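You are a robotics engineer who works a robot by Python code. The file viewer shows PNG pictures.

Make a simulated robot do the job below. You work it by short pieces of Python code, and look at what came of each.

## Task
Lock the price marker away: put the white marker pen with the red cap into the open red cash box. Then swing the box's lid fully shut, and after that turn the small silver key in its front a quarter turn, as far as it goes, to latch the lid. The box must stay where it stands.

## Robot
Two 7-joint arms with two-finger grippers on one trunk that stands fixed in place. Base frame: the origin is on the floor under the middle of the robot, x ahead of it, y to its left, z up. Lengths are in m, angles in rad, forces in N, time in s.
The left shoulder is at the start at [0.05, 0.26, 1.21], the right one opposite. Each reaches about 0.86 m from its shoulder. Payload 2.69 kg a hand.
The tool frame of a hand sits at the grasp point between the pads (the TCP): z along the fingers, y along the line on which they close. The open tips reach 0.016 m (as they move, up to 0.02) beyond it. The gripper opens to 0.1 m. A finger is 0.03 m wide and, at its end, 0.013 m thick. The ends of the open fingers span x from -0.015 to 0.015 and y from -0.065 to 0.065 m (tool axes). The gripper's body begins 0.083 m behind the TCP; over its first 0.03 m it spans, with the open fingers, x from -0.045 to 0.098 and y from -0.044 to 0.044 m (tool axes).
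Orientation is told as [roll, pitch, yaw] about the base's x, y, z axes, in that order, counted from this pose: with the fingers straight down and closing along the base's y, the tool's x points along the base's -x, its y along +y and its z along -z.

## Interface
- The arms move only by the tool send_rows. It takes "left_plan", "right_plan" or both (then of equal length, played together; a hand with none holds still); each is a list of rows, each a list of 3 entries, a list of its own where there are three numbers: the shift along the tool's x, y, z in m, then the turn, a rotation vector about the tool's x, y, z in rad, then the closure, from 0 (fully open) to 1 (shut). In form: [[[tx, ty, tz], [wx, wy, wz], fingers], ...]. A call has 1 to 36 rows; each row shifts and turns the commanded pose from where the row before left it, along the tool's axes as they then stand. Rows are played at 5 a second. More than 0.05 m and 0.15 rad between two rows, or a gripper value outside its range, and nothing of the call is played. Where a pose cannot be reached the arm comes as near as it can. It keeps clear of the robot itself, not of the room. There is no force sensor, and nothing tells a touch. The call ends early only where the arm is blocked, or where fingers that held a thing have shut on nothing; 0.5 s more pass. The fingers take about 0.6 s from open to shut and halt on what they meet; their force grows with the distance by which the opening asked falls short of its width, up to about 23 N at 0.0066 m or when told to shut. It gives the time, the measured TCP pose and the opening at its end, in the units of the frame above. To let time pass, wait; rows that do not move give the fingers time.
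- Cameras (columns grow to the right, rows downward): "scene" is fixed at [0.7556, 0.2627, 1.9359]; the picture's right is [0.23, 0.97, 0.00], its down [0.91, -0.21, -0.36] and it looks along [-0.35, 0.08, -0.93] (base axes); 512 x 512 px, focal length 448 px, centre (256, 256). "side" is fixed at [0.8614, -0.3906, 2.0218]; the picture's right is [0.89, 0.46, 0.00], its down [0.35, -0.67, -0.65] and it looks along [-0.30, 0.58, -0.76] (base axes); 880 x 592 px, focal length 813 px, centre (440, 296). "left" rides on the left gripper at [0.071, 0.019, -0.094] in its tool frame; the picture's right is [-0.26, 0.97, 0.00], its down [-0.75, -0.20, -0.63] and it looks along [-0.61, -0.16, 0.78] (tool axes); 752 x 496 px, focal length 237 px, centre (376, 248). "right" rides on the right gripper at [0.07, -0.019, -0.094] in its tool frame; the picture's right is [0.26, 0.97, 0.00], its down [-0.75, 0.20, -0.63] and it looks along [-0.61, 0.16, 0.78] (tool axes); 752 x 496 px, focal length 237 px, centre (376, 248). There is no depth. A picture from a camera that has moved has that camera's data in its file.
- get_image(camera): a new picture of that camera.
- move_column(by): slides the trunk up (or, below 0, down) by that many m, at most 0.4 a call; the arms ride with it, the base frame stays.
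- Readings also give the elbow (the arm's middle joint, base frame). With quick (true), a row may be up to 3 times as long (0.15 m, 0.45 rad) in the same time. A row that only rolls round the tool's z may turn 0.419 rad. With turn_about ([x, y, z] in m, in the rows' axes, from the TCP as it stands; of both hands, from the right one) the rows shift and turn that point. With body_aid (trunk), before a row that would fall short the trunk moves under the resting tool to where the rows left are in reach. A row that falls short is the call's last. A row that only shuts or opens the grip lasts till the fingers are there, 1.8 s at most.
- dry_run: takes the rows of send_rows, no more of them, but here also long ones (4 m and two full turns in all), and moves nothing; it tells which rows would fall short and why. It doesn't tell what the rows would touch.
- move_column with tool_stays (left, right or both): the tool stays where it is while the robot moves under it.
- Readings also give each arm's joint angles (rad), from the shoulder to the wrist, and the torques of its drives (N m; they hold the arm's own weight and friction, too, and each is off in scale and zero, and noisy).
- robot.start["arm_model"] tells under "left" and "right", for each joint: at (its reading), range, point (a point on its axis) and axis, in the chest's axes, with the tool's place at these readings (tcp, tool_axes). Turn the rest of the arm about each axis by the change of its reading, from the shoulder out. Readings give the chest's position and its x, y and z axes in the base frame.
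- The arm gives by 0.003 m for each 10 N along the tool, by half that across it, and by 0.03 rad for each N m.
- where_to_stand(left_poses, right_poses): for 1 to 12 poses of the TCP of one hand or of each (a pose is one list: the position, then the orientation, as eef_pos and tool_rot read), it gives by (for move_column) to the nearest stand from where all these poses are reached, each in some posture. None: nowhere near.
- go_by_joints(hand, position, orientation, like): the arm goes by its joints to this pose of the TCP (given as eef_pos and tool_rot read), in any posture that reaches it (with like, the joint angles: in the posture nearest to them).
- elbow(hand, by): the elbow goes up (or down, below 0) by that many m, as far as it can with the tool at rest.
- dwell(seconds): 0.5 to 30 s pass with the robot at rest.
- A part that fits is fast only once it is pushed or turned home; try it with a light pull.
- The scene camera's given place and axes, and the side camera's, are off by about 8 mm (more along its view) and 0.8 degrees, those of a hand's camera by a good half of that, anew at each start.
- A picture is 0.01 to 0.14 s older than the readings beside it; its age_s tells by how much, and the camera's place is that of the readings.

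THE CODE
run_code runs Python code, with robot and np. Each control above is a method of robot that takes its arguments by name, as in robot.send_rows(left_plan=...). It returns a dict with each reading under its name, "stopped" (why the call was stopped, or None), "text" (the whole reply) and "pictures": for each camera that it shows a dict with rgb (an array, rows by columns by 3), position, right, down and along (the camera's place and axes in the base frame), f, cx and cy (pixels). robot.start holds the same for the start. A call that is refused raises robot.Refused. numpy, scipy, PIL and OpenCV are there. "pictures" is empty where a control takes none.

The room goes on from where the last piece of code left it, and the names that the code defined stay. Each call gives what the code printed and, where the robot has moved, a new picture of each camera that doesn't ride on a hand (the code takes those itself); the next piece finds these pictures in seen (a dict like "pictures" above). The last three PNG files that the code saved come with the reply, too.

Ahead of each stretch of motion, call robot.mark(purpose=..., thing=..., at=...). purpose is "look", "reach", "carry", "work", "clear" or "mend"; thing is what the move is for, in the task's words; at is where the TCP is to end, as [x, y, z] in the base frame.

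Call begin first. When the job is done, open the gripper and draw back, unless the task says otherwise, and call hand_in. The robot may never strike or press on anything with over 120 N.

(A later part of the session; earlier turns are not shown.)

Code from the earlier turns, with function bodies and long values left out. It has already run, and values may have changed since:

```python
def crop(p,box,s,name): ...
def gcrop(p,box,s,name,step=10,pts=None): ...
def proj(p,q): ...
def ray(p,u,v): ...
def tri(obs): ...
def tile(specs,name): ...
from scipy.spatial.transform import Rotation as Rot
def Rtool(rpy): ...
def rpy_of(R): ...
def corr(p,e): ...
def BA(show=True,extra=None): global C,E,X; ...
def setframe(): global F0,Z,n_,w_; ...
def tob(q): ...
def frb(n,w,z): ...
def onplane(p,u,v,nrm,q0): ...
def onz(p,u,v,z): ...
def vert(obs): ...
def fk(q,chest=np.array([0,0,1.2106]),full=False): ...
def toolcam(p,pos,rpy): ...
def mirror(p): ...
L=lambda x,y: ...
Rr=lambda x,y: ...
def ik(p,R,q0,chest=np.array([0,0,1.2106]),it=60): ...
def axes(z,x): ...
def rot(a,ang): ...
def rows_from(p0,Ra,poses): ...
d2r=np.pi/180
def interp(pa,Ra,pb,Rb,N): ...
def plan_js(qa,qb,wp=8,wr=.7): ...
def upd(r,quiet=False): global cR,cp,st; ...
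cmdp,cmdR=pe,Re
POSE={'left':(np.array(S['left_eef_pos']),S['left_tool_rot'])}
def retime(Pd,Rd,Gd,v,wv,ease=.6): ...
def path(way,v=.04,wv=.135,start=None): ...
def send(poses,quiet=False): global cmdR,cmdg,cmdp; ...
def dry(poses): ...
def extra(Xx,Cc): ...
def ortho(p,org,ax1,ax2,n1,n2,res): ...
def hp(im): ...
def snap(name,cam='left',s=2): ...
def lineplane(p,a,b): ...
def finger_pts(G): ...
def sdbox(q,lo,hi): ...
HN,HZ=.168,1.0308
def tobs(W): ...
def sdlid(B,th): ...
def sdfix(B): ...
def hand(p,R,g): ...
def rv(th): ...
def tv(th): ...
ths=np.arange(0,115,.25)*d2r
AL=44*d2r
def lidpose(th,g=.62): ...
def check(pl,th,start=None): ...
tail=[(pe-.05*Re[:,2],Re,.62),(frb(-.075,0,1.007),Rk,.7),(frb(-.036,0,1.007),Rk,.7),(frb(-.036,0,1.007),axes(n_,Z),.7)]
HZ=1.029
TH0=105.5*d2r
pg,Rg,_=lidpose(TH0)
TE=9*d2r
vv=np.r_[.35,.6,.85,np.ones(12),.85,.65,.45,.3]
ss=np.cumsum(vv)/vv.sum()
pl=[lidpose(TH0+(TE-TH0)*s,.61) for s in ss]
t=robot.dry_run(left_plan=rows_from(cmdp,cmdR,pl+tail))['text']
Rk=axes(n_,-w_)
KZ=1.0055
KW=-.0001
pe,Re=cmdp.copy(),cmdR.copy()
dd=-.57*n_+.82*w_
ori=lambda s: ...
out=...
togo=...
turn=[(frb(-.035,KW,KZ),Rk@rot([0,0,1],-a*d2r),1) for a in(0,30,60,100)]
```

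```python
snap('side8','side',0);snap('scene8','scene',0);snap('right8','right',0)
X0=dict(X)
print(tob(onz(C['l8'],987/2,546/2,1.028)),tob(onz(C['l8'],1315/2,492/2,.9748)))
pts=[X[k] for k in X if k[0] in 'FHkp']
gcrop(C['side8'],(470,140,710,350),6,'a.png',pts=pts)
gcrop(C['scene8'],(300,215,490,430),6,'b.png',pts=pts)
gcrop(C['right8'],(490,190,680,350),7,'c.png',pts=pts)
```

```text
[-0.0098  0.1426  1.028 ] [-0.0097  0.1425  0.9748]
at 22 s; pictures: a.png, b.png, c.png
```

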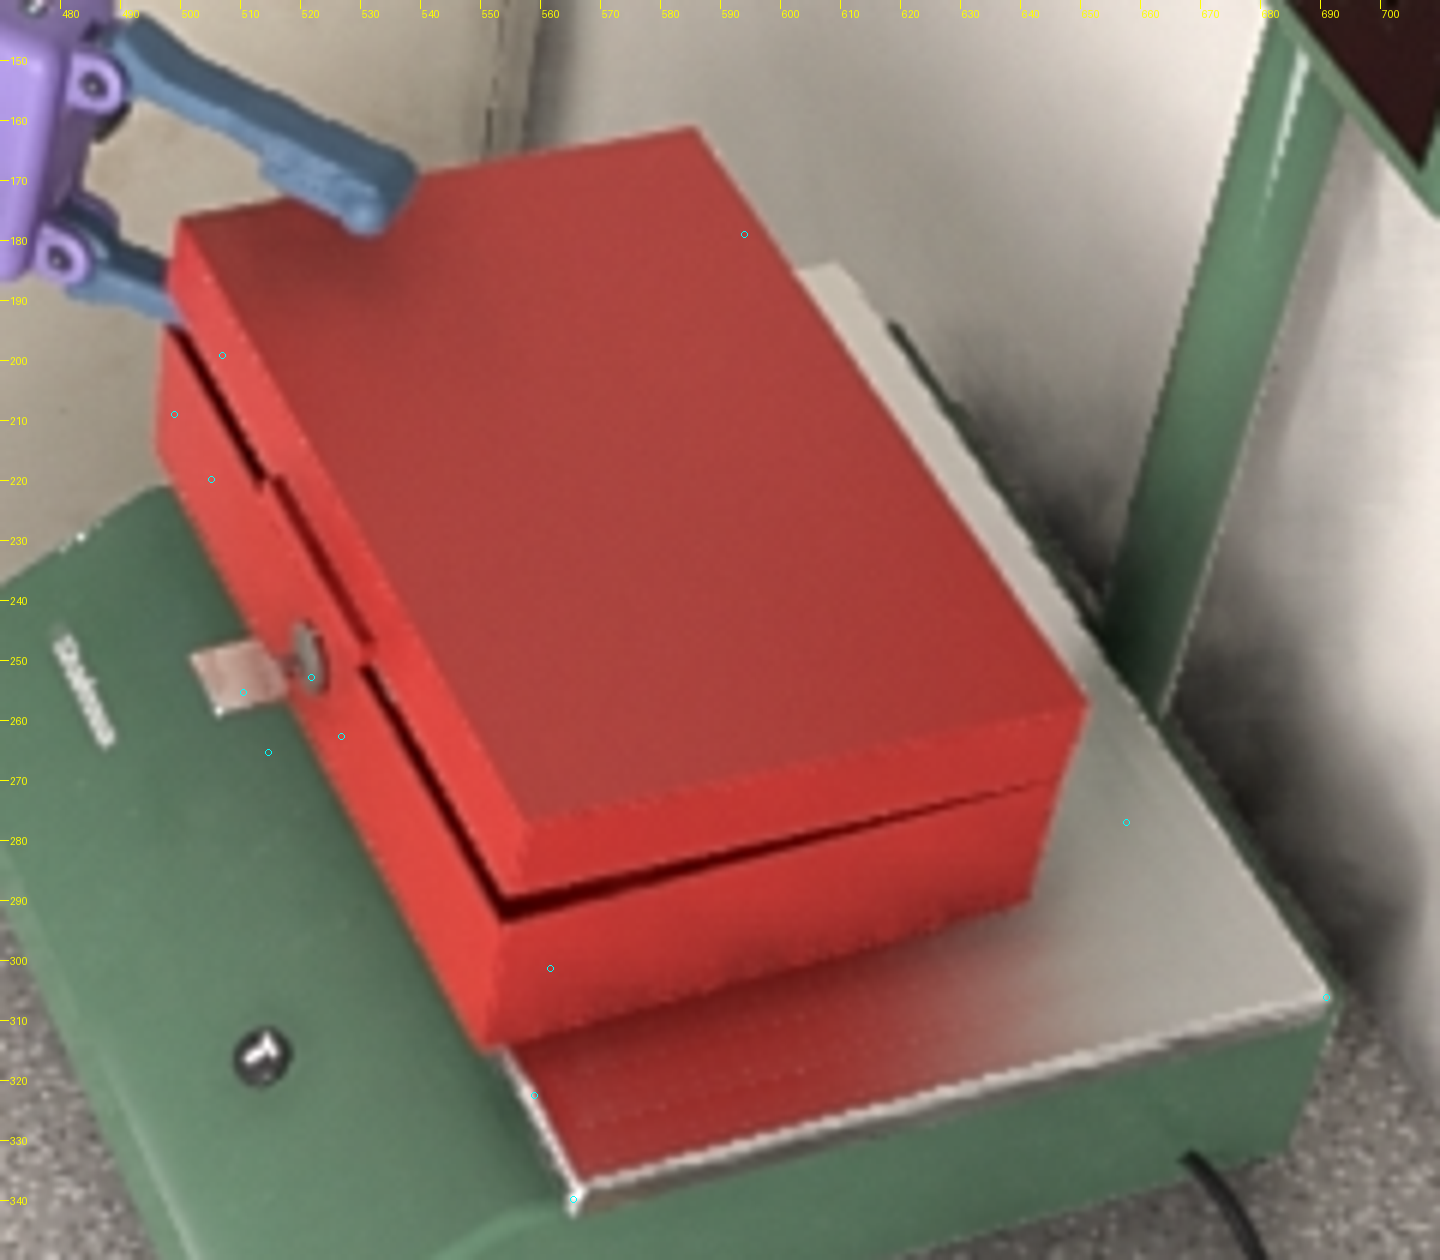

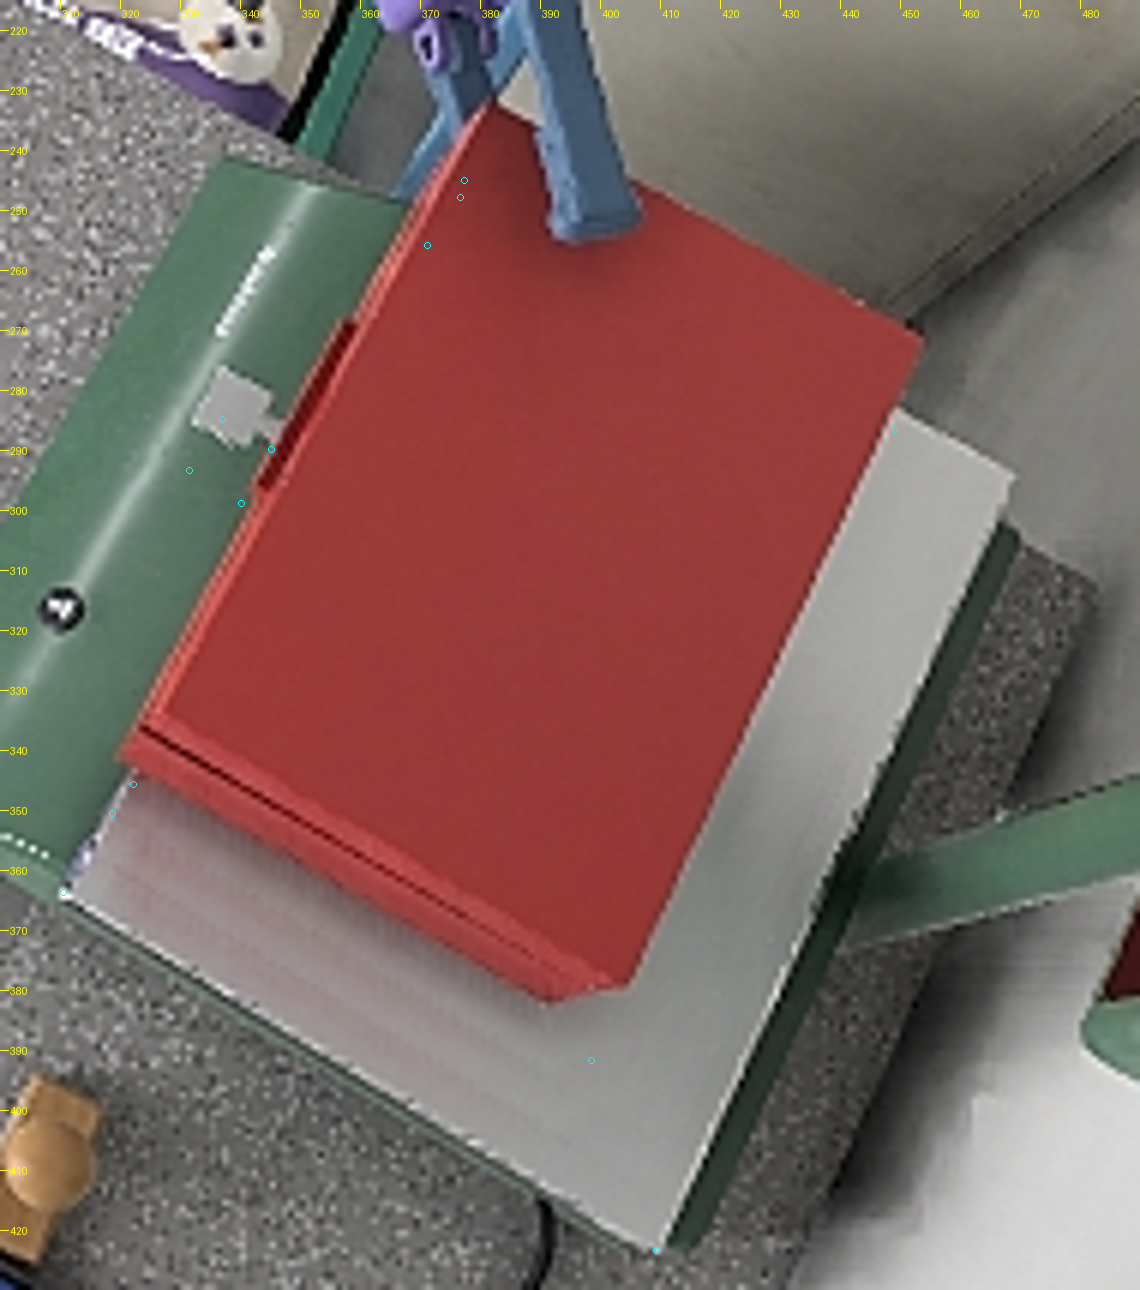

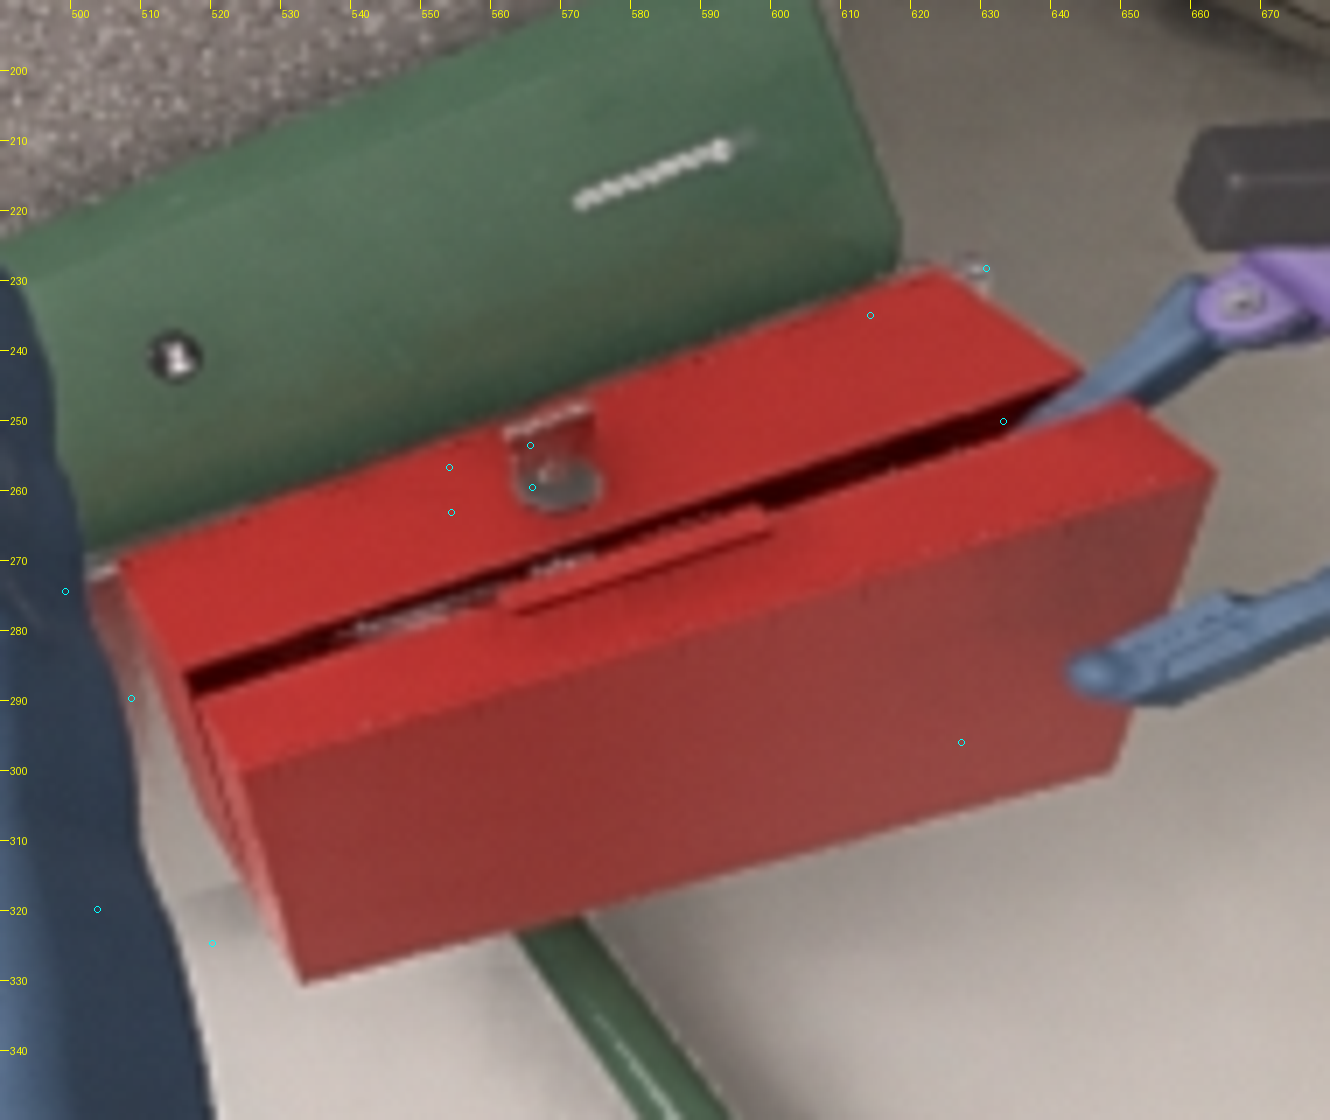

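```python
obs=dict(FLt=[('l8',987/2,546/2),('right8',490+1084/7,190+373/7)],FRt=[('right8',490+183/7,190+676/7),('side8',470+503/6,140+922/6),('scene8',300+140/6,215+728/6)],
 FRb=[('right8',490+120/7,190+560/7),('side8',470+483/6,140+1052/6),('scene8',300+117/6,215+760/6)],
 lidFL=[('l8',908/2,558/2),('right8',490+1128/7,190+398/7)],lidFLtop=[('l8',742/2,585/2),('right8',490+1217/7,190+468/7),('side8',470+180/6,140+217/6)],
 kFL=[('side8',470+190/6,140+652/6),('scene8',300+222/6,215+367/6),('right8',490+592/7,190+402/7)],kFR=[('side8',470+218/6,140+714/6),('scene8',300+190/6,215+421/6),('right8',490+503/7,190+430/7)])
for k,o in obs.items():
    q,r=tri([(C[v],a,b) for v,a,b in o]);print(k,tob(q),'tool',cR.T@(q-cp),r)
# pad corners in this picture (upper finger, mirrored)
T8=toolcam(C['l8'],*POSE['l8']);T7=toolcam(C['l7'],*POSE['l7'])
print('pad rear +x',tri([(T7,850/2,478/2),(mirror(T8),634/2,532/2)]),'-x',tri([(T7,866/2,550/2),(mirror(T8),666/2,589/2)]))
for pt in [(-.0104,.0235,-.0226),(.0104,.0235,-.0226),(-.014,.0195,.0125),(.014,.0195,.0125)]:print(pt,tob(cp+cR@np.array(pt)))
q=np.array(st['left_joint angles'])
print(fk(q,full=True)[3])
piv=frb(.016,.141,1.044)
for a in(5,10,15,20,25):
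    Rr_=rot(n_,a*d2r);q,e=ik(piv+Rr_@(cmdp-piv),Rr_@cmdR,q);print(q,e)
```

```text
FLt [-0.0098  0.1424  1.0274] tool [ 0.008   0.042  -0.0388] [array([ 1.8, -1.1]), array([0.4, 0.2])]
FRt [-0.0073 -0.1068  1.0297] tool [0.1767 0.0446 0.1447] [array([0.1, 0. ]), array([-0.1, -0. ]), array([0. , 0.1])]
FRb [-0.007  -0.1067  0.9745] tool [0.17   0.0992 0.1492] [array([-0.8,  0.1]), array([-0.1, -0.2]), array([ 0.4, -0.5])]
lidFL [-0.0127  0.1421  1.0414] tool [ 0.0119  0.0284 -0.0417] [array([ 1.2, -1.2]), array([0.4, 0.1])]
lidFLtop [-0.0093  0.1423  1.0684] tool [ 0.0124  0.0012 -0.0416] [array([ 2. , -1.3]), array([0.3, 0.4]), array([-0.3, -0.1])]
kFL [-0.0438  0.0296  1.0071] tool [0.1072 0.0691 0.0221] [array([0.1, 0.6]), array([ 0. , -0.2]), array([0.3, 0.2])]
kFR [-0.0442  0.0056  1.0063] tool [0.1238 0.0705 0.0394] [array([0.1, 0.4]), array([-0.1, -0.1]), array([0.4, 0.1])]
pad rear +x (array([ 0.0133,  0.0228, -0.0232]), [array([0. , 0.2]), array([-0. , -0.2])]) -x (array([-0.0064,  0.0235, -0.0231]), [array([-0.2, -1.2]), array([0.2, 1.1])])
(-0.0104, 0.0235, -0.0226) [0.017  0.1435 1.0422]
(0.0104, 0.0235, -0.0226) [0.002  0.1293 1.0446]
(-0.014, 0.0195, 0.0125) [0.044  0.1204 1.043 ]
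(0.014, 0.0195, 0.0125) [0.0238 0.1013 1.0462]
[[ 0.     -1.      0.    ]
 [-0.7132  0.      0.7009]
 [ 0.2827 -0.9151  0.2877]
 [-0.0411 -0.3112 -0.9495]
 [-0.991  -0.1083  0.0784]
 [-0.078  -0.0074 -0.9969]
 [-0.9964  0.0324  0.0778]]
[ 2.1898  1.9152 -2.3383  1.7448 -0.3462  0.1013 -2.982 ] 8.26185749714358e-06
[ 1.9615  1.8533 -2.1709  1.7597 -0.3733  0.0604 -2.9362] 7.32902800401999e-06
[ 1.6201  1.8054 -1.8937  1.7734 -0.4034  0.0199 -2.8812] 7.87092463565772e-06
[ 1.1572  1.7882 -1.4981  1.7859 -0.3976 -0.0198 -2.856 ] 5.153406725514166e-06
[ 0.7102  1.8118 -1.1161  1.7971 -0.3278 -0.0558 -2.8935] 1.2440711223017933e-06
at 22 s; pictures: none, as the robot has not moved
```

```python
F00,n00,w00=F0.copy(),n_.copy(),w_.copy()
F0=F00-.0098*n_+.0185*w_
def finger_pts(G):
    th=np.linspace(-100,100,11)*d2r+16*d2r
    def dens(prof):
        prof=np.array(prof);o=[]
        for a,b in zip(prof[:-1],prof[1:]):
            k=max(1,int(np.linalg.norm(b-a)/.0008));o+=[a+(b-a)*s for s in np.arange(k)/k]
        return np.array(o)
    parts=[(dens([(.0345,-.07),(.0386,-.05),(.0465,-.0245),(.054,.004)]),.012),(dens([(.0465,-.0245),(.0425,-.0235),(.0505,.005)]),.0104),
           (dens([(.0565+.0065*np.sin(a),.0095+.0065*np.cos(a)) for a in th]+[(.0645,.001),(.0525,-.0427),(.0476,-.0588),(.049,-.078)]),.0135)]
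    da=np.arcsin((G/2+.0065-.0305)/.0913)-np.arcsin(.026/.0913);c,s=np.cos(da),np.sin(da);out=[]
    for o,hw in parts:
        o=o-[.0305,-.078];o=np.stack([o[:,0]*c+o[:,1]*s,-o[:,0]*s+o[:,1]*c],1)+[.0305,-.078]
        out+=[np.c_[np.full(len(o),x),o] for x in np.linspace(-hw,hw,13)]
    return np.vstack(out)
def fang(G): return np.arcsin((G/2+.0065-.0305)/.0913)
def onfinger(pt,G,G0=.039):
    da=fang(G)-fang(G0);c,s=np.cos(da),np.sin(da);y,z=pt[1]-.0305,pt[2]+.078
    return np.array([pt[0],.0305+y*c+z*s,-.078-y*s+z*c])
def rest(a):
    for t in ths[:80][::-1]:
        d=sdlid(a,t)
        if d.min()<0:return t,d.argmin()
    return 0,0
ct=np.array([.008,.028,-.039]);stepc=np.array([-.0104,.0235,-.0226])
pe,Re=cmdp.copy(),cmdR.copy();cw=pe+Re@ct
hx=np.cross(Z,Re[:,2]);hx/=np.linalg.norm(hx)
def expose(s,trav,roll,dz):
    G=.039+.061*s;R=rot(hx,7*d2r*s)@Re@rot([0,0,1],roll*d2r)
    return cw+Z*dz+w_*(trav-.0015*s)+n_*.001*s-R@onfinger(ct,G),R,float(np.clip(1-G/.1,0,1))
ph1=[expose(.1,0,0,.005),expose(.35,0,0,.011),expose(.65,0,0,.016),expose(.9,0,0,.02),expose(1,0,0,.021)]
ph2=[expose(1,a,b,c) for a,b,c in[(.003,0,.021),(.007,3,.021),(.012,8,.020),(.018,12,.019),(.024,13,.019),(.030,13,.019),(.036,13,.019),(.042,13,.018),(.048,13,.016),(.054,13,.013)]]
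for p,R,gg in [(pe,Re,.61)]+ph1+ph2:
    a,b,c=hand(p,R,gg);t,i=rest(a);f=finger_pts(.1*(1-gg)+.001);sc=tob(p+R@onfinger(stepc,.1*(1-gg)))
    print(tob(p),round(gg,2),'lid',round(t/d2r,1),'at',f[i],'step above rim',round(sc[2]-(HZ+(HN-sc[0])*np.tan(t)),4),'w',round(sc[1],4),'box',sdfix(a)['box'].round(4),'upper',sdlid(np.vstack([b,c]),t).min().round(3))
dry(ph1+ph2)
```

```text
[0.0373 0.103  1.066 ] 0.61 lid 5.5 at [-0.0087  0.0238 -0.0178] step above rim 0.0008 w 0.1262 box -0.0014 upper 0.014
[0.0378 0.1027 1.0718] 0.55 lid 7.3 at [-0.0052  0.0259 -0.0216] step above rim 0.0006 w 0.1259 box 0.0016 upper 0.02
[0.0391 0.1017 1.0797] 0.4 lid 8.8 at [-0.0052  0.0306 -0.0222] step above rim 0.001 w 0.1254 box 0.0045 upper 0.032
[0.0411 0.1001 1.0869] 0.21 lid 9.8 at [-0.0069  0.0362 -0.0225] step above rim 0.0011 w 0.1249 box 0.0055 upper 0.043
[0.043  0.0985 1.0926] 0.06 lid 10.8 at [ 0.006   0.0413 -0.0373] step above rim 0.0006 w 0.1247 box 0.0056 upper 0.042
[0.0439 0.0977 1.0942] 0.0 lid 11.0 at [ 0.006   0.0427 -0.0377] step above rim 0.0002 w 0.1247 box 0.0051 upper 0.042
[0.0439 0.1007 1.0942] 0.0 lid 10.8 at [ 0.008   0.0434 -0.0354] step above rim 0.0008 w 0.1277 box 0.0034 upper 0.044
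[0.0424 0.1032 1.0948] 0.0 lid 10.8 at [ 0.0017  0.0428 -0.0236] step above rim 0.0018 w 0.1317 box 0.0015 upper 0.047
[0.0399 0.1056 1.0946] 0.0 lid 10.2 at [ 0.0087  0.0428 -0.0236] step above rim 0.0037 w 0.1365 box 0.0011 upper 0.05
[0.0379 0.1096 1.0939] 0.0 lid 8.8 at [ 0.0104  0.045  -0.0159] step above rim 0.0078 w 0.1423 box 0.0003 upper 0.054
[0.0373 0.1151 1.094 ] 0.0 lid 7.3 at [ 0.0104  0.0477 -0.0067] step above rim 0.0119 w 0.1483 box -0.0006 upper 0.058
[0.0373 0.1211 1.094 ] 0.0 lid 6.0 at [0.0023 0.0505 0.0101] step above rim 0.015 w 0.1543 box -0.0007 upper 0.063
[0.0373 0.1271 1.094 ] 0.0 lid 5.2 at [0.0112 0.0505 0.0101] step above rim 0.0169 w 0.1603 box -0.0008 upper 0.067
[0.0373 0.1331 1.093 ] 0.0 lid 0.0 at [-0.012   0.0345 -0.07  ] step above rim 0.0288 w 0.1663 box 0.0025 upper 0.072
[0.0373 0.1391 1.091 ] 0.0 lid 0.0 at [-0.012   0.0345 -0.07  ] step above rim 0.0268 w 0.1723 box 0.0077 upper 0.076
[0.0373 0.1451 1.088 ] 0.0 lid 0.0 at [-0.012   0.0345 -0.07  ] step above rim 0.0238 w 0.1783 box 0.0135 upper 0.076
every row is in reach
at 22 s; pictures: scene, side
```

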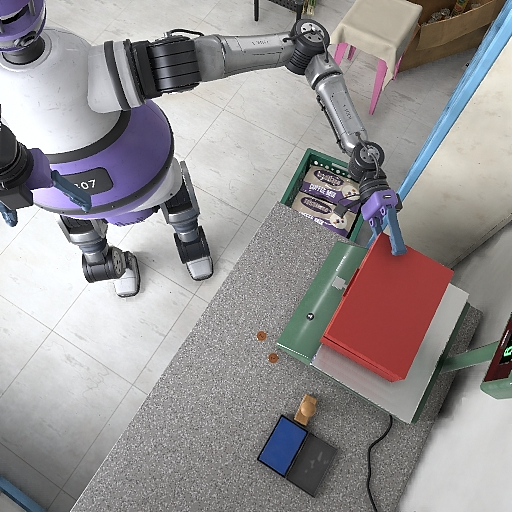

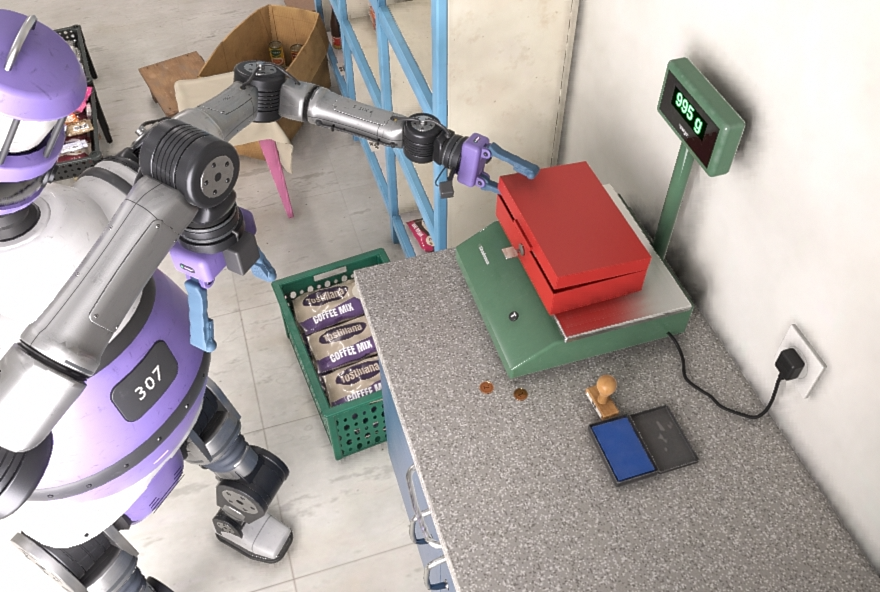

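```python
PIT=24
def expose(s,pit,trav,roll,dz,back=0.):
    G=.039+.061*s;R=rot(hx,pit*d2r)@Re@rot([0,0,1],roll*d2r)
    return cw+Z*dz+w_*trav+back*(.0098*n_-.0185*w_)-R@onfinger(ct,G),R,float(np.clip(1-G/.1,0,1))
ph1=[expose(s,PIT*a,0,0,dz,bk) for s,a,dz,bk in[(.1,.04,.006,0),(.33,.14,.014,.01),(.6,.3,.022,.03),(.85,.48,.029,.05),(1,.66,.034,.08),(1,.82,.037,.15),(1,.94,.039,.3),(1,1,.04,.5),(1,1,.04,.72),(1,1,.04,.9),(1,1,.04,1.02)]]
bks=[0,.01,.03,.05,.08,.15,.3,.5,.72,.9,1.02]
ph2=[expose(1,pit,a,b,c,1.02) for pit,a,b,c in[(24,.003,0,.04),(24,.007,2,.04),(22,.012,5,.038),(19,.018,7,.036),(16,.024,7,.034),(13,.030,7,.031),(10,.036,7,.028),(7,.042,7,.025),(5,.048,7,.021),(3,.054,7,.016)]]
def report(p,R,gg):
    a,b,c=hand(p,R,gg);t,i=rest(a);f=finger_pts(.1*(1-gg)+.001);sc=tob(p+R@onfinger(stepc,.1*(1-gg)))
    print(tob(p),round(gg,2),'lid',round(t/d2r,1),'at',f[i],'step above rim',round(sc[2]-(HZ+(HN-sc[0])*np.tan(t)),4),'w',round(sc[1],4),'box',sdfix(a)['box'].round(4),'upper',sdlid(np.vstack([b,c]),t).min().round(3))
def rest(a):
    for t in ths[:110][::-1]:
        d=sdlid(a,t)
        if d.min()<0:return t,d.argmin()
    return 0,0
for (p,R,gg),bk in zip(ph1+ph2,bks+[1.02]*10):
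    F0=F00+(1-bk)*(-.0098*n_+.0185*w_);report(p,R,gg)
dry(ph1+ph2)
```

```text
[0.0377 0.1028 1.0726] 0.55 lid 7.5 at [-0.0052  0.0259 -0.0216] step above rim 0.0009 w 0.1261 box 0.0024 upper 0.02
[0.039  0.102  1.0818] 0.41 lid 9.8 at [-0.0052  0.0302 -0.0222] step above rim 0.0012 w 0.1259 box 0.007 upper 0.031
[0.0411 0.1003 1.0902] 0.24 lid 12.0 at [-0.0069  0.0353 -0.0224] step above rim 0.0007 w 0.126 box 0.0095 upper 0.041
[0.0436 0.0981 1.0966] 0.09 lid 13.5 at [-0.0052  0.04   -0.023 ] step above rim 0.001 w 0.1265 box 0.0096 upper 0.044
[0.0457 0.0962 1.0995] 0.0 lid 14.5 at [ 0.006   0.0439 -0.0338] step above rim 0.0012 w 0.1271 box 0.0086 upper 0.043
[0.0467 0.0951 1.099 ] 0.0 lid 15.2 at [-0.0035  0.0428 -0.0236] step above rim 0.0012 w 0.1276 box 0.0088 upper 0.043
[0.0473 0.0944 1.0983] 0.0 lid 15.8 at [ 0.004   0.0444 -0.0323] step above rim 0.001 w 0.1279 box 0.0092 upper 0.042
[0.0476 0.0941 1.0979] 0.0 lid 15.8 at [-0.0035  0.0428 -0.0236] step above rim 0.0016 w 0.1281 box 0.009 upper 0.042
[0.0476 0.0941 1.0979] 0.0 lid 15.8 at [-0.0035  0.0428 -0.0236] step above rim 0.0016 w 0.1281 box 0.009 upper 0.042
[0.0476 0.0941 1.0979] 0.0 lid 15.8 at [-0.0035  0.0428 -0.0236] step above rim 0.0016 w 0.1281 box 0.009 upper 0.042
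[0.0476 0.0941 1.0979] 0.0 lid 15.8 at [-0.0035  0.0428 -0.0236] step above rim 0.0016 w 0.1281 box 0.009 upper 0.042
[0.0476 0.0971 1.0979] 0.0 lid 15.8 at [ 0.      0.0428 -0.0236] step above rim 0.0016 w 0.1311 box 0.0073 upper 0.044
[0.0467 0.1    1.0983] 0.0 lid 15.5 at [ 0.0069  0.0428 -0.0236] step above rim 0.0029 w 0.135 box 0.0067 upper 0.047
[0.0449 0.1038 1.0987] 0.0 lid 14.2 at [ 0.0104  0.0437 -0.0205] step above rim 0.0058 w 0.1395 box 0.0068 upper 0.05
[0.0433 0.1095 1.0998] 0.0 lid 12.0 at [ 0.0104  0.0466 -0.0105] step above rim 0.0112 w 0.145 box 0.0074 upper 0.056
[0.0425 0.1164 1.1005] 0.0 lid 10.0 at [ 0.0104  0.049  -0.002 ] step above rim 0.0152 w 0.1507 box 0.0074 upper 0.061
[0.0415 0.1234 1.1002] 0.0 lid 8.2 at [0.0067 0.0505 0.0101] step above rim 0.0176 w 0.1565 box 0.0065 upper 0.065
[0.0405 0.1305 1.0999] 0.0 lid 7.8 at [0.0135 0.0505 0.0101] step above rim 0.0167 w 0.1622 box 0.006 upper 0.069
[0.0394 0.1376 1.0994] 0.0 lid 0.0 at [-0.012   0.0345 -0.07  ] step above rim 0.0339 w 0.168 box 0.0074 upper 0.075
[0.0387 0.1445 1.0971] 0.0 lid 0.0 at [-0.012   0.0345 -0.07  ] step above rim 0.0305 w 0.1739 box 0.0098 upper 0.079
[0.0378 0.1514 1.0937] 0.0 lid 0.0 at [-0.012   0.0345 -0.07  ] step above rim 0.0261 w 0.1798 box 0.0134 upper 0.082
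every row is in reach
at 22 s; pictures: scene, side
```

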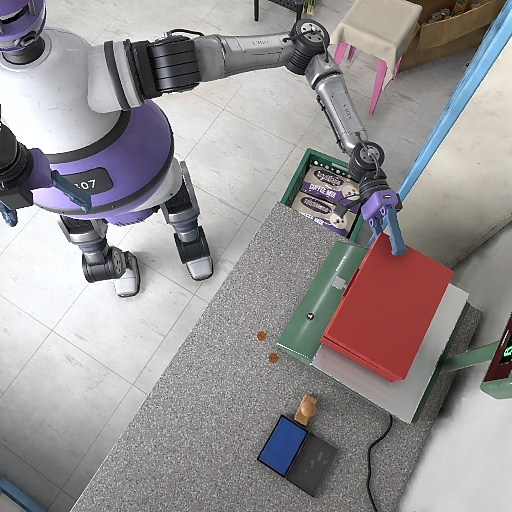

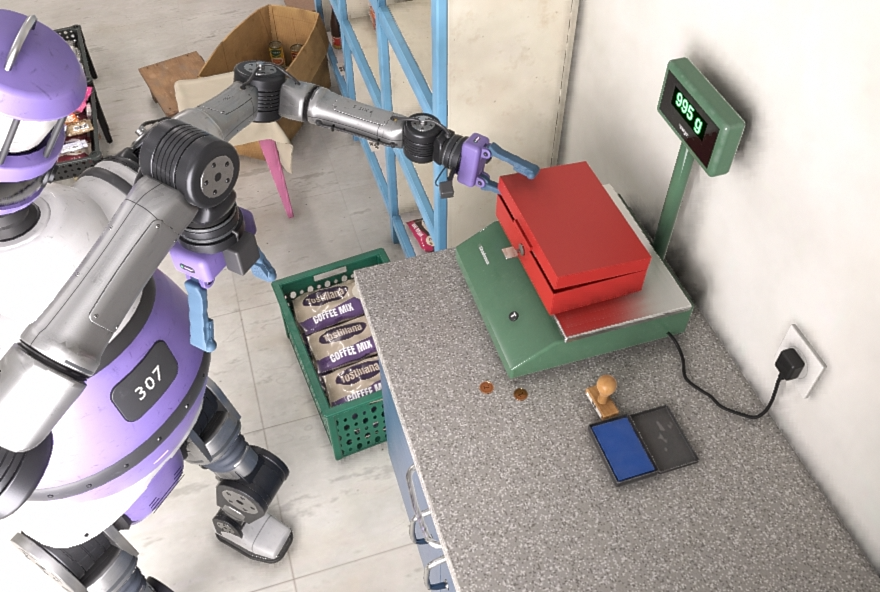

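```python
SH=-.0098*n_+.0185*w_
Hs=F00+SH+HN*n_+HZ*Z
def expose(s,pit,trav,roll,dth,back=0.,dz=0):
    G=.039+.061*s;R=rot(hx,pit*d2r)@Re@rot([0,0,1],roll*d2r);p=cw+w_*trav-R@onfinger(ct,G)
    Rh=rot(w_,dth*d2r)
    return Hs+Rh@(p-Hs)-back*SH+Z*dz,Rh@R,float(np.clip(1-G/.1,0,1))
tab1=[(.1,.5,1.8,0),(.33,2,4.2,.02),(.6,4,6.8,.05),(.85,6.5,9,.09),(1,9,10.6,.14),(1,11,11.6,.24),(1,12.5,12,.40),(1,13,12,.58),(1,13,12,.76),(1,13,12,.92),(1,13,12,1.03)]
ph1=[expose(s,a,0,0,dt,bk) for s,a,dt,bk in tab1]
tab2=[(13,.003,0,12),(13,.007,2,12),(12,.012,6,11.5),(10,.018,8,10.7),(8,.024,8,9.8),(6,.030,8,8.8),(4,.036,7,7.6),(2,.042,6,6.4),(0,.048,5,5),(0,.055,5,3.5)]
ph2=[expose(1,pit,a,b,c,1.03) for pit,a,b,c in tab2]
for off in(0,.006):
    print(off)
    for (p,R,gg),bk in zip(ph1+ph2,[t[3] for t in tab1]+[1.03]*10):
        F0=F00+(1-bk)*SH+off*w_;report(p,R,gg)
F0=F00.copy()
dry(ph1+ph2)
```

```text
0
[0.0389 0.1029 1.071 ] 0.55 lid 7.0 at [-0.0052  0.0259 -0.0224] step above rim 0.0008 w 0.1261 box 0.0009 upper 0.019
[0.0418 0.1024 1.0781] 0.41 lid 8.8 at [-0.0052  0.0302 -0.0222] step above rim 0.0007 w 0.1259 box 0.0037 upper 0.029
[0.0459 0.1014 1.0855] 0.24 lid 11.0 at [ 0.01    0.0369 -0.0372] step above rim -0.0006 w 0.1259 box 0.0058 upper 0.039
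[0.0502 0.0999 1.091 ] 0.09 lid 13.0 at [ 0.01    0.0403 -0.0379] step above rim -0.0023 w 0.1261 box 0.0063 upper 0.04
[0.0536 0.0984 1.0937] 0.0 lid 14.5 at [ 0.01    0.0424 -0.0385] step above rim -0.0037 w 0.1264 box 0.0061 upper 0.038
[0.055  0.0977 1.0939] 0.0 lid 15.5 at [ 0.01    0.0424 -0.0385] step above rim -0.0043 w 0.1266 box 0.0066 upper 0.038
[0.0557 0.0972 1.0933] 0.0 lid 16.0 at [ 0.01    0.0424 -0.0385] step above rim -0.005 w 0.1267 box 0.0064 upper 0.037
[0.0557 0.097  1.0928] 0.0 lid 16.0 at [ 0.01    0.0424 -0.0385] step above rim -0.0051 w 0.1268 box 0.0061 upper 0.037
[0.0557 0.097  1.0928] 0.0 lid 16.0 at [ 0.01    0.0424 -0.0385] step above rim -0.0051 w 0.1268 box 0.0061 upper 0.037
[0.0557 0.097  1.0928] 0.0 lid 16.0 at [ 0.01    0.0424 -0.0385] step above rim -0.0051 w 0.1268 box 0.0061 upper 0.037
[0.0557 0.097  1.0928] 0.0 lid 16.0 at [ 0.01    0.0424 -0.0385] step above rim -0.0051 w 0.1268 box 0.0061 upper 0.037
[0.0557 0.1    1.0928] 0.0 lid 15.5 at [ 0.012   0.0431 -0.0362] step above rim -0.0038 w 0.1298 box 0.0039 upper 0.039
[0.0549 0.103  1.0934] 0.0 lid 14.5 at [ 0.012   0.0449 -0.0308] step above rim -0.0005 w 0.1337 box 0.0031 upper 0.042
[0.0524 0.1062 1.0943] 0.0 lid 13.8 at [ 0.0104  0.043  -0.0228] step above rim 0.0017 w 0.1384 box 0.001 upper 0.046
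[0.0502 0.1119 1.095 ] 0.0 lid 11.2 at [ 0.0104  0.0459 -0.0128] step above rim 0.0072 w 0.1442 box 0.0014 upper 0.052
[0.0488 0.1187 1.095 ] 0.0 lid 9.2 at [ 0.0104  0.0481 -0.0051] step above rim 0.0105 w 0.1501 box 0.0017 upper 0.057
[0.0472 0.1255 1.0946] 0.0 lid 7.0 at [0.0104 0.0505 0.0033] step above rim 0.0141 w 0.156 box 0.0016 upper 0.062
[0.0457 0.1329 1.0936] 0.0 lid 6.0 at [0.0135 0.0505 0.0101] step above rim 0.0138 w 0.1619 box 0.001 upper 0.067
[0.0442 0.1403 1.0925] 0.0 lid 0.0 at [-0.012   0.0345 -0.07  ] step above rim 0.0258 w 0.1678 box 0.002 upper 0.073
[0.0425 0.1477 1.0909] 0.0 lid 0.0 at [-0.012   0.0345 -0.07  ] step above rim 0.0227 w 0.1737 box 0.006 upper 0.077
[0.0409 0.1547 1.0876] 0.0 lid 0.0 at [-0.012   0.0345 -0.07  ] step above rim 0.019 w 0.1807 box 0.0124 upper 0.08
0.006
[0.0389 0.0969 1.071 ] 0.55 lid 6.0 at [ 0.012   0.03   -0.0343] step above rim 0.0033 w 0.1201 box 0.0016 upper 0.021
[0.0418 0.0964 1.0781] 0.41 lid 8.5 at [ 0.006   0.0329 -0.0408] step above rim 0.0013 w 0.1199 box 0.0054 upper 0.029
[0.0459 0.0954 1.0855] 0.24 lid 11.2 at [ 0.006   0.0361 -0.042 ] step above rim -0.0012 w 0.1199 box 0.0085 upper 0.037
[0.0502 0.0939 1.091 ] 0.09 lid 13.5 at [ 0.006   0.0393 -0.0418] step above rim -0.0036 w 0.1201 box 0.0098 upper 0.035
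[0.0536 0.0924 1.0937] 0.0 lid 15.2 at [ 0.006   0.041  -0.0431] step above rim -0.0056 w 0.1204 box 0.0101 upper 0.034
[0.055  0.0917 1.0939] 0.0 lid 16.2 at [ 0.006   0.041  -0.0431] step above rim -0.0062 w 0.1206 box 0.0108 upper 0.033
[0.0557 0.0912 1.0933] 0.0 lid 16.8 at [ 0.006   0.041  -0.0431] step above rim -0.0069 w 0.1207 box 0.0106 upper 0.032
[0.0557 0.091  1.0928] 0.0 lid 16.8 at [ 0.006   0.041  -0.0431] step above rim -0.0071 w 0.1208 box 0.0104 upper 0.032
[0.0557 0.091  1.0928] 0.0 lid 16.8 at [ 0.006   0.041  -0.0431] step above rim -0.0071 w 0.1208 box 0.0104 upper 0.032
[0.0557 0.091  1.0928] 0.0 lid 16.8 at [ 0.006   0.041  -0.0431] step above rim -0.0071 w 0.1208 box 0.0104 upper 0.032
[0.0557 0.091  1.0928] 0.0 lid 16.8 at [ 0.006   0.041  -0.0431] step above rim -0.0071 w 0.1208 box 0.0104 upper 0.032
[0.0557 0.094  1.0928] 0.0 lid 16.2 at [ 0.008   0.0417 -0.0408] step above rim -0.0057 w 0.1238 box 0.0082 upper 0.034
[0.0549 0.097  1.0934] 0.0 lid 15.8 at [ 0.01    0.0427 -0.0377] step above rim -0.0038 w 0.1277 box 0.0053 upper 0.037
[0.0524 0.1002 1.0943] 0.0 lid 14.2 at [ 0.012   0.0444 -0.0323] step above rim 0.0004 w 0.1324 box 0.0035 upper 0.042
[0.0502 0.1059 1.095 ] 0.0 lid 13.0 at [ 0.0104  0.0433 -0.022 ] step above rim 0.0027 w 0.1382 box 0.0013 upper 0.047
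[0.0488 0.1127 1.095 ] 0.0 lid 10.8 at [ 0.0104  0.0457 -0.0136] step above rim 0.0067 w 0.1441 box 0.0008 upper 0.052
[0.0472 0.1195 1.0946] 0.0 lid 8.5 at [ 0.0104  0.0481 -0.0051] step above rim 0.0104 w 0.15 box 0.0009 upper 0.057
[0.0457 0.1269 1.0936] 0.0 lid 6.5 at [0.0104 0.0503 0.0026] step above rim 0.0126 w 0.1559 box 0.0002 upper 0.063
[0.0442 0.1343 1.0925] 0.0 lid 5.5 at [0.0135 0.0505 0.0101] step above rim 0.0123 w 0.1618 box -0.0002 upper 0.067
[0.0425 0.1417 1.0909] 0.0 lid 3.0 at [0.0135 0.0544 0.0153] step above rim 0.0153 w 0.1677 box 0.0005 upper 0.072
[0.0409 0.1487 1.0876] 0.0 lid 0.0 at [-0.012   0.0345 -0.07  ] step above rim 0.019 w 0.1747 box 0.0064 upper 0.077
every row is in reach
at 22 s; pictures: scene, side
```

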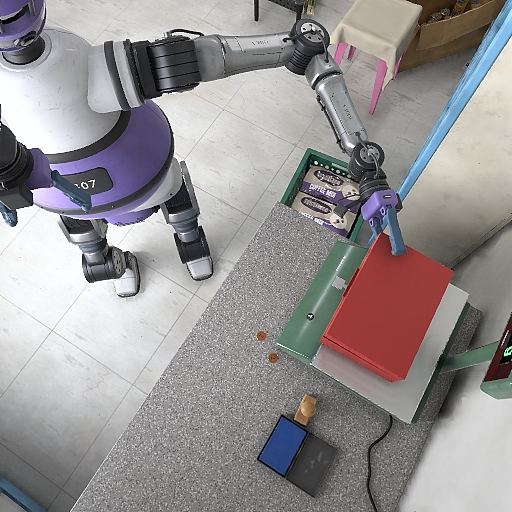

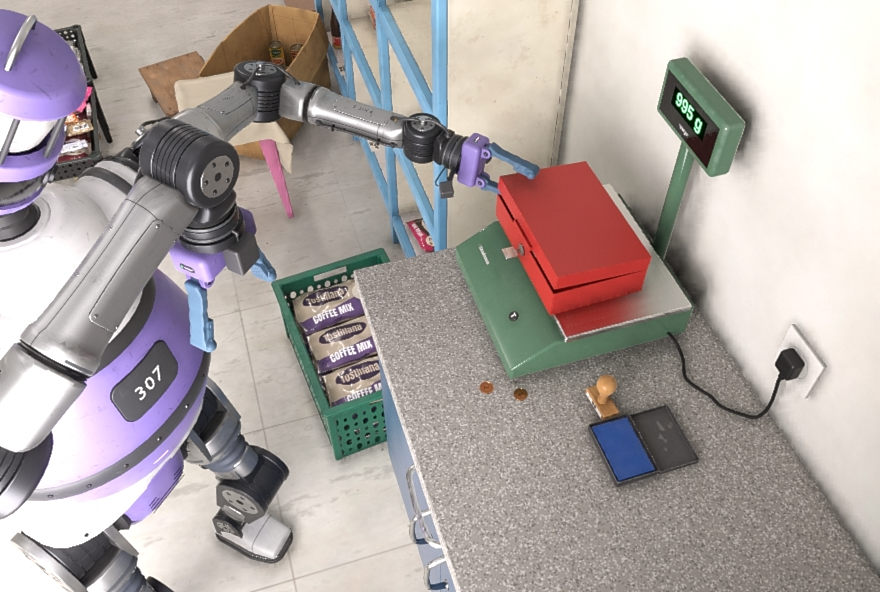

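```python
ph1=[expose(s,a,0,0,dt,bk,dz=.0015) for s,a,dt,bk in tab1]
robot.mark(purpose='mend',thing='red cash box, ease it back to its place and free the finger from the lid',at=ph1[-1][0].tolist())
send(ph1);snap('l9')
snap('side9','side',0);snap('scene9','scene',0);snap('right9','right',0)
gcrop(C['side9'],(440,110,710,350),5,'a.png',pts=pts)
gcrop(C['right9'],(490,190,720,350),6,'c.png',pts=pts)
```

```text
clock: 24.7
left_eef_pos: [0.5311, 0.618, 1.094]
left_tool_rot: [-1.107, 0.255, 1.601]
left_finger_gap: 0.0998
left_joint angles: [1.112, 1.695, -1.25, 1.606, -1.035, 0.356, -1.826]
left_joint torques: [6.15, 9.57, 6.95, -0.01, 0.24, -0.98, 0.04]
left_elbow: [0.0349, 0.5884, 1.2259]
left joints allow a turn about the tool's z of: [1.222, -6.283]
trunk travel left (down, up): [-0.268, 0.054]
chest position: [0.0001, 0.0009, 1.2104]
rows 11 err [-0.0005 -0.0002 -0.0003] [0.0012 0.001  0.0012]
at 25 s; pictures: scene, side, l9.png, a.png, c.png
```

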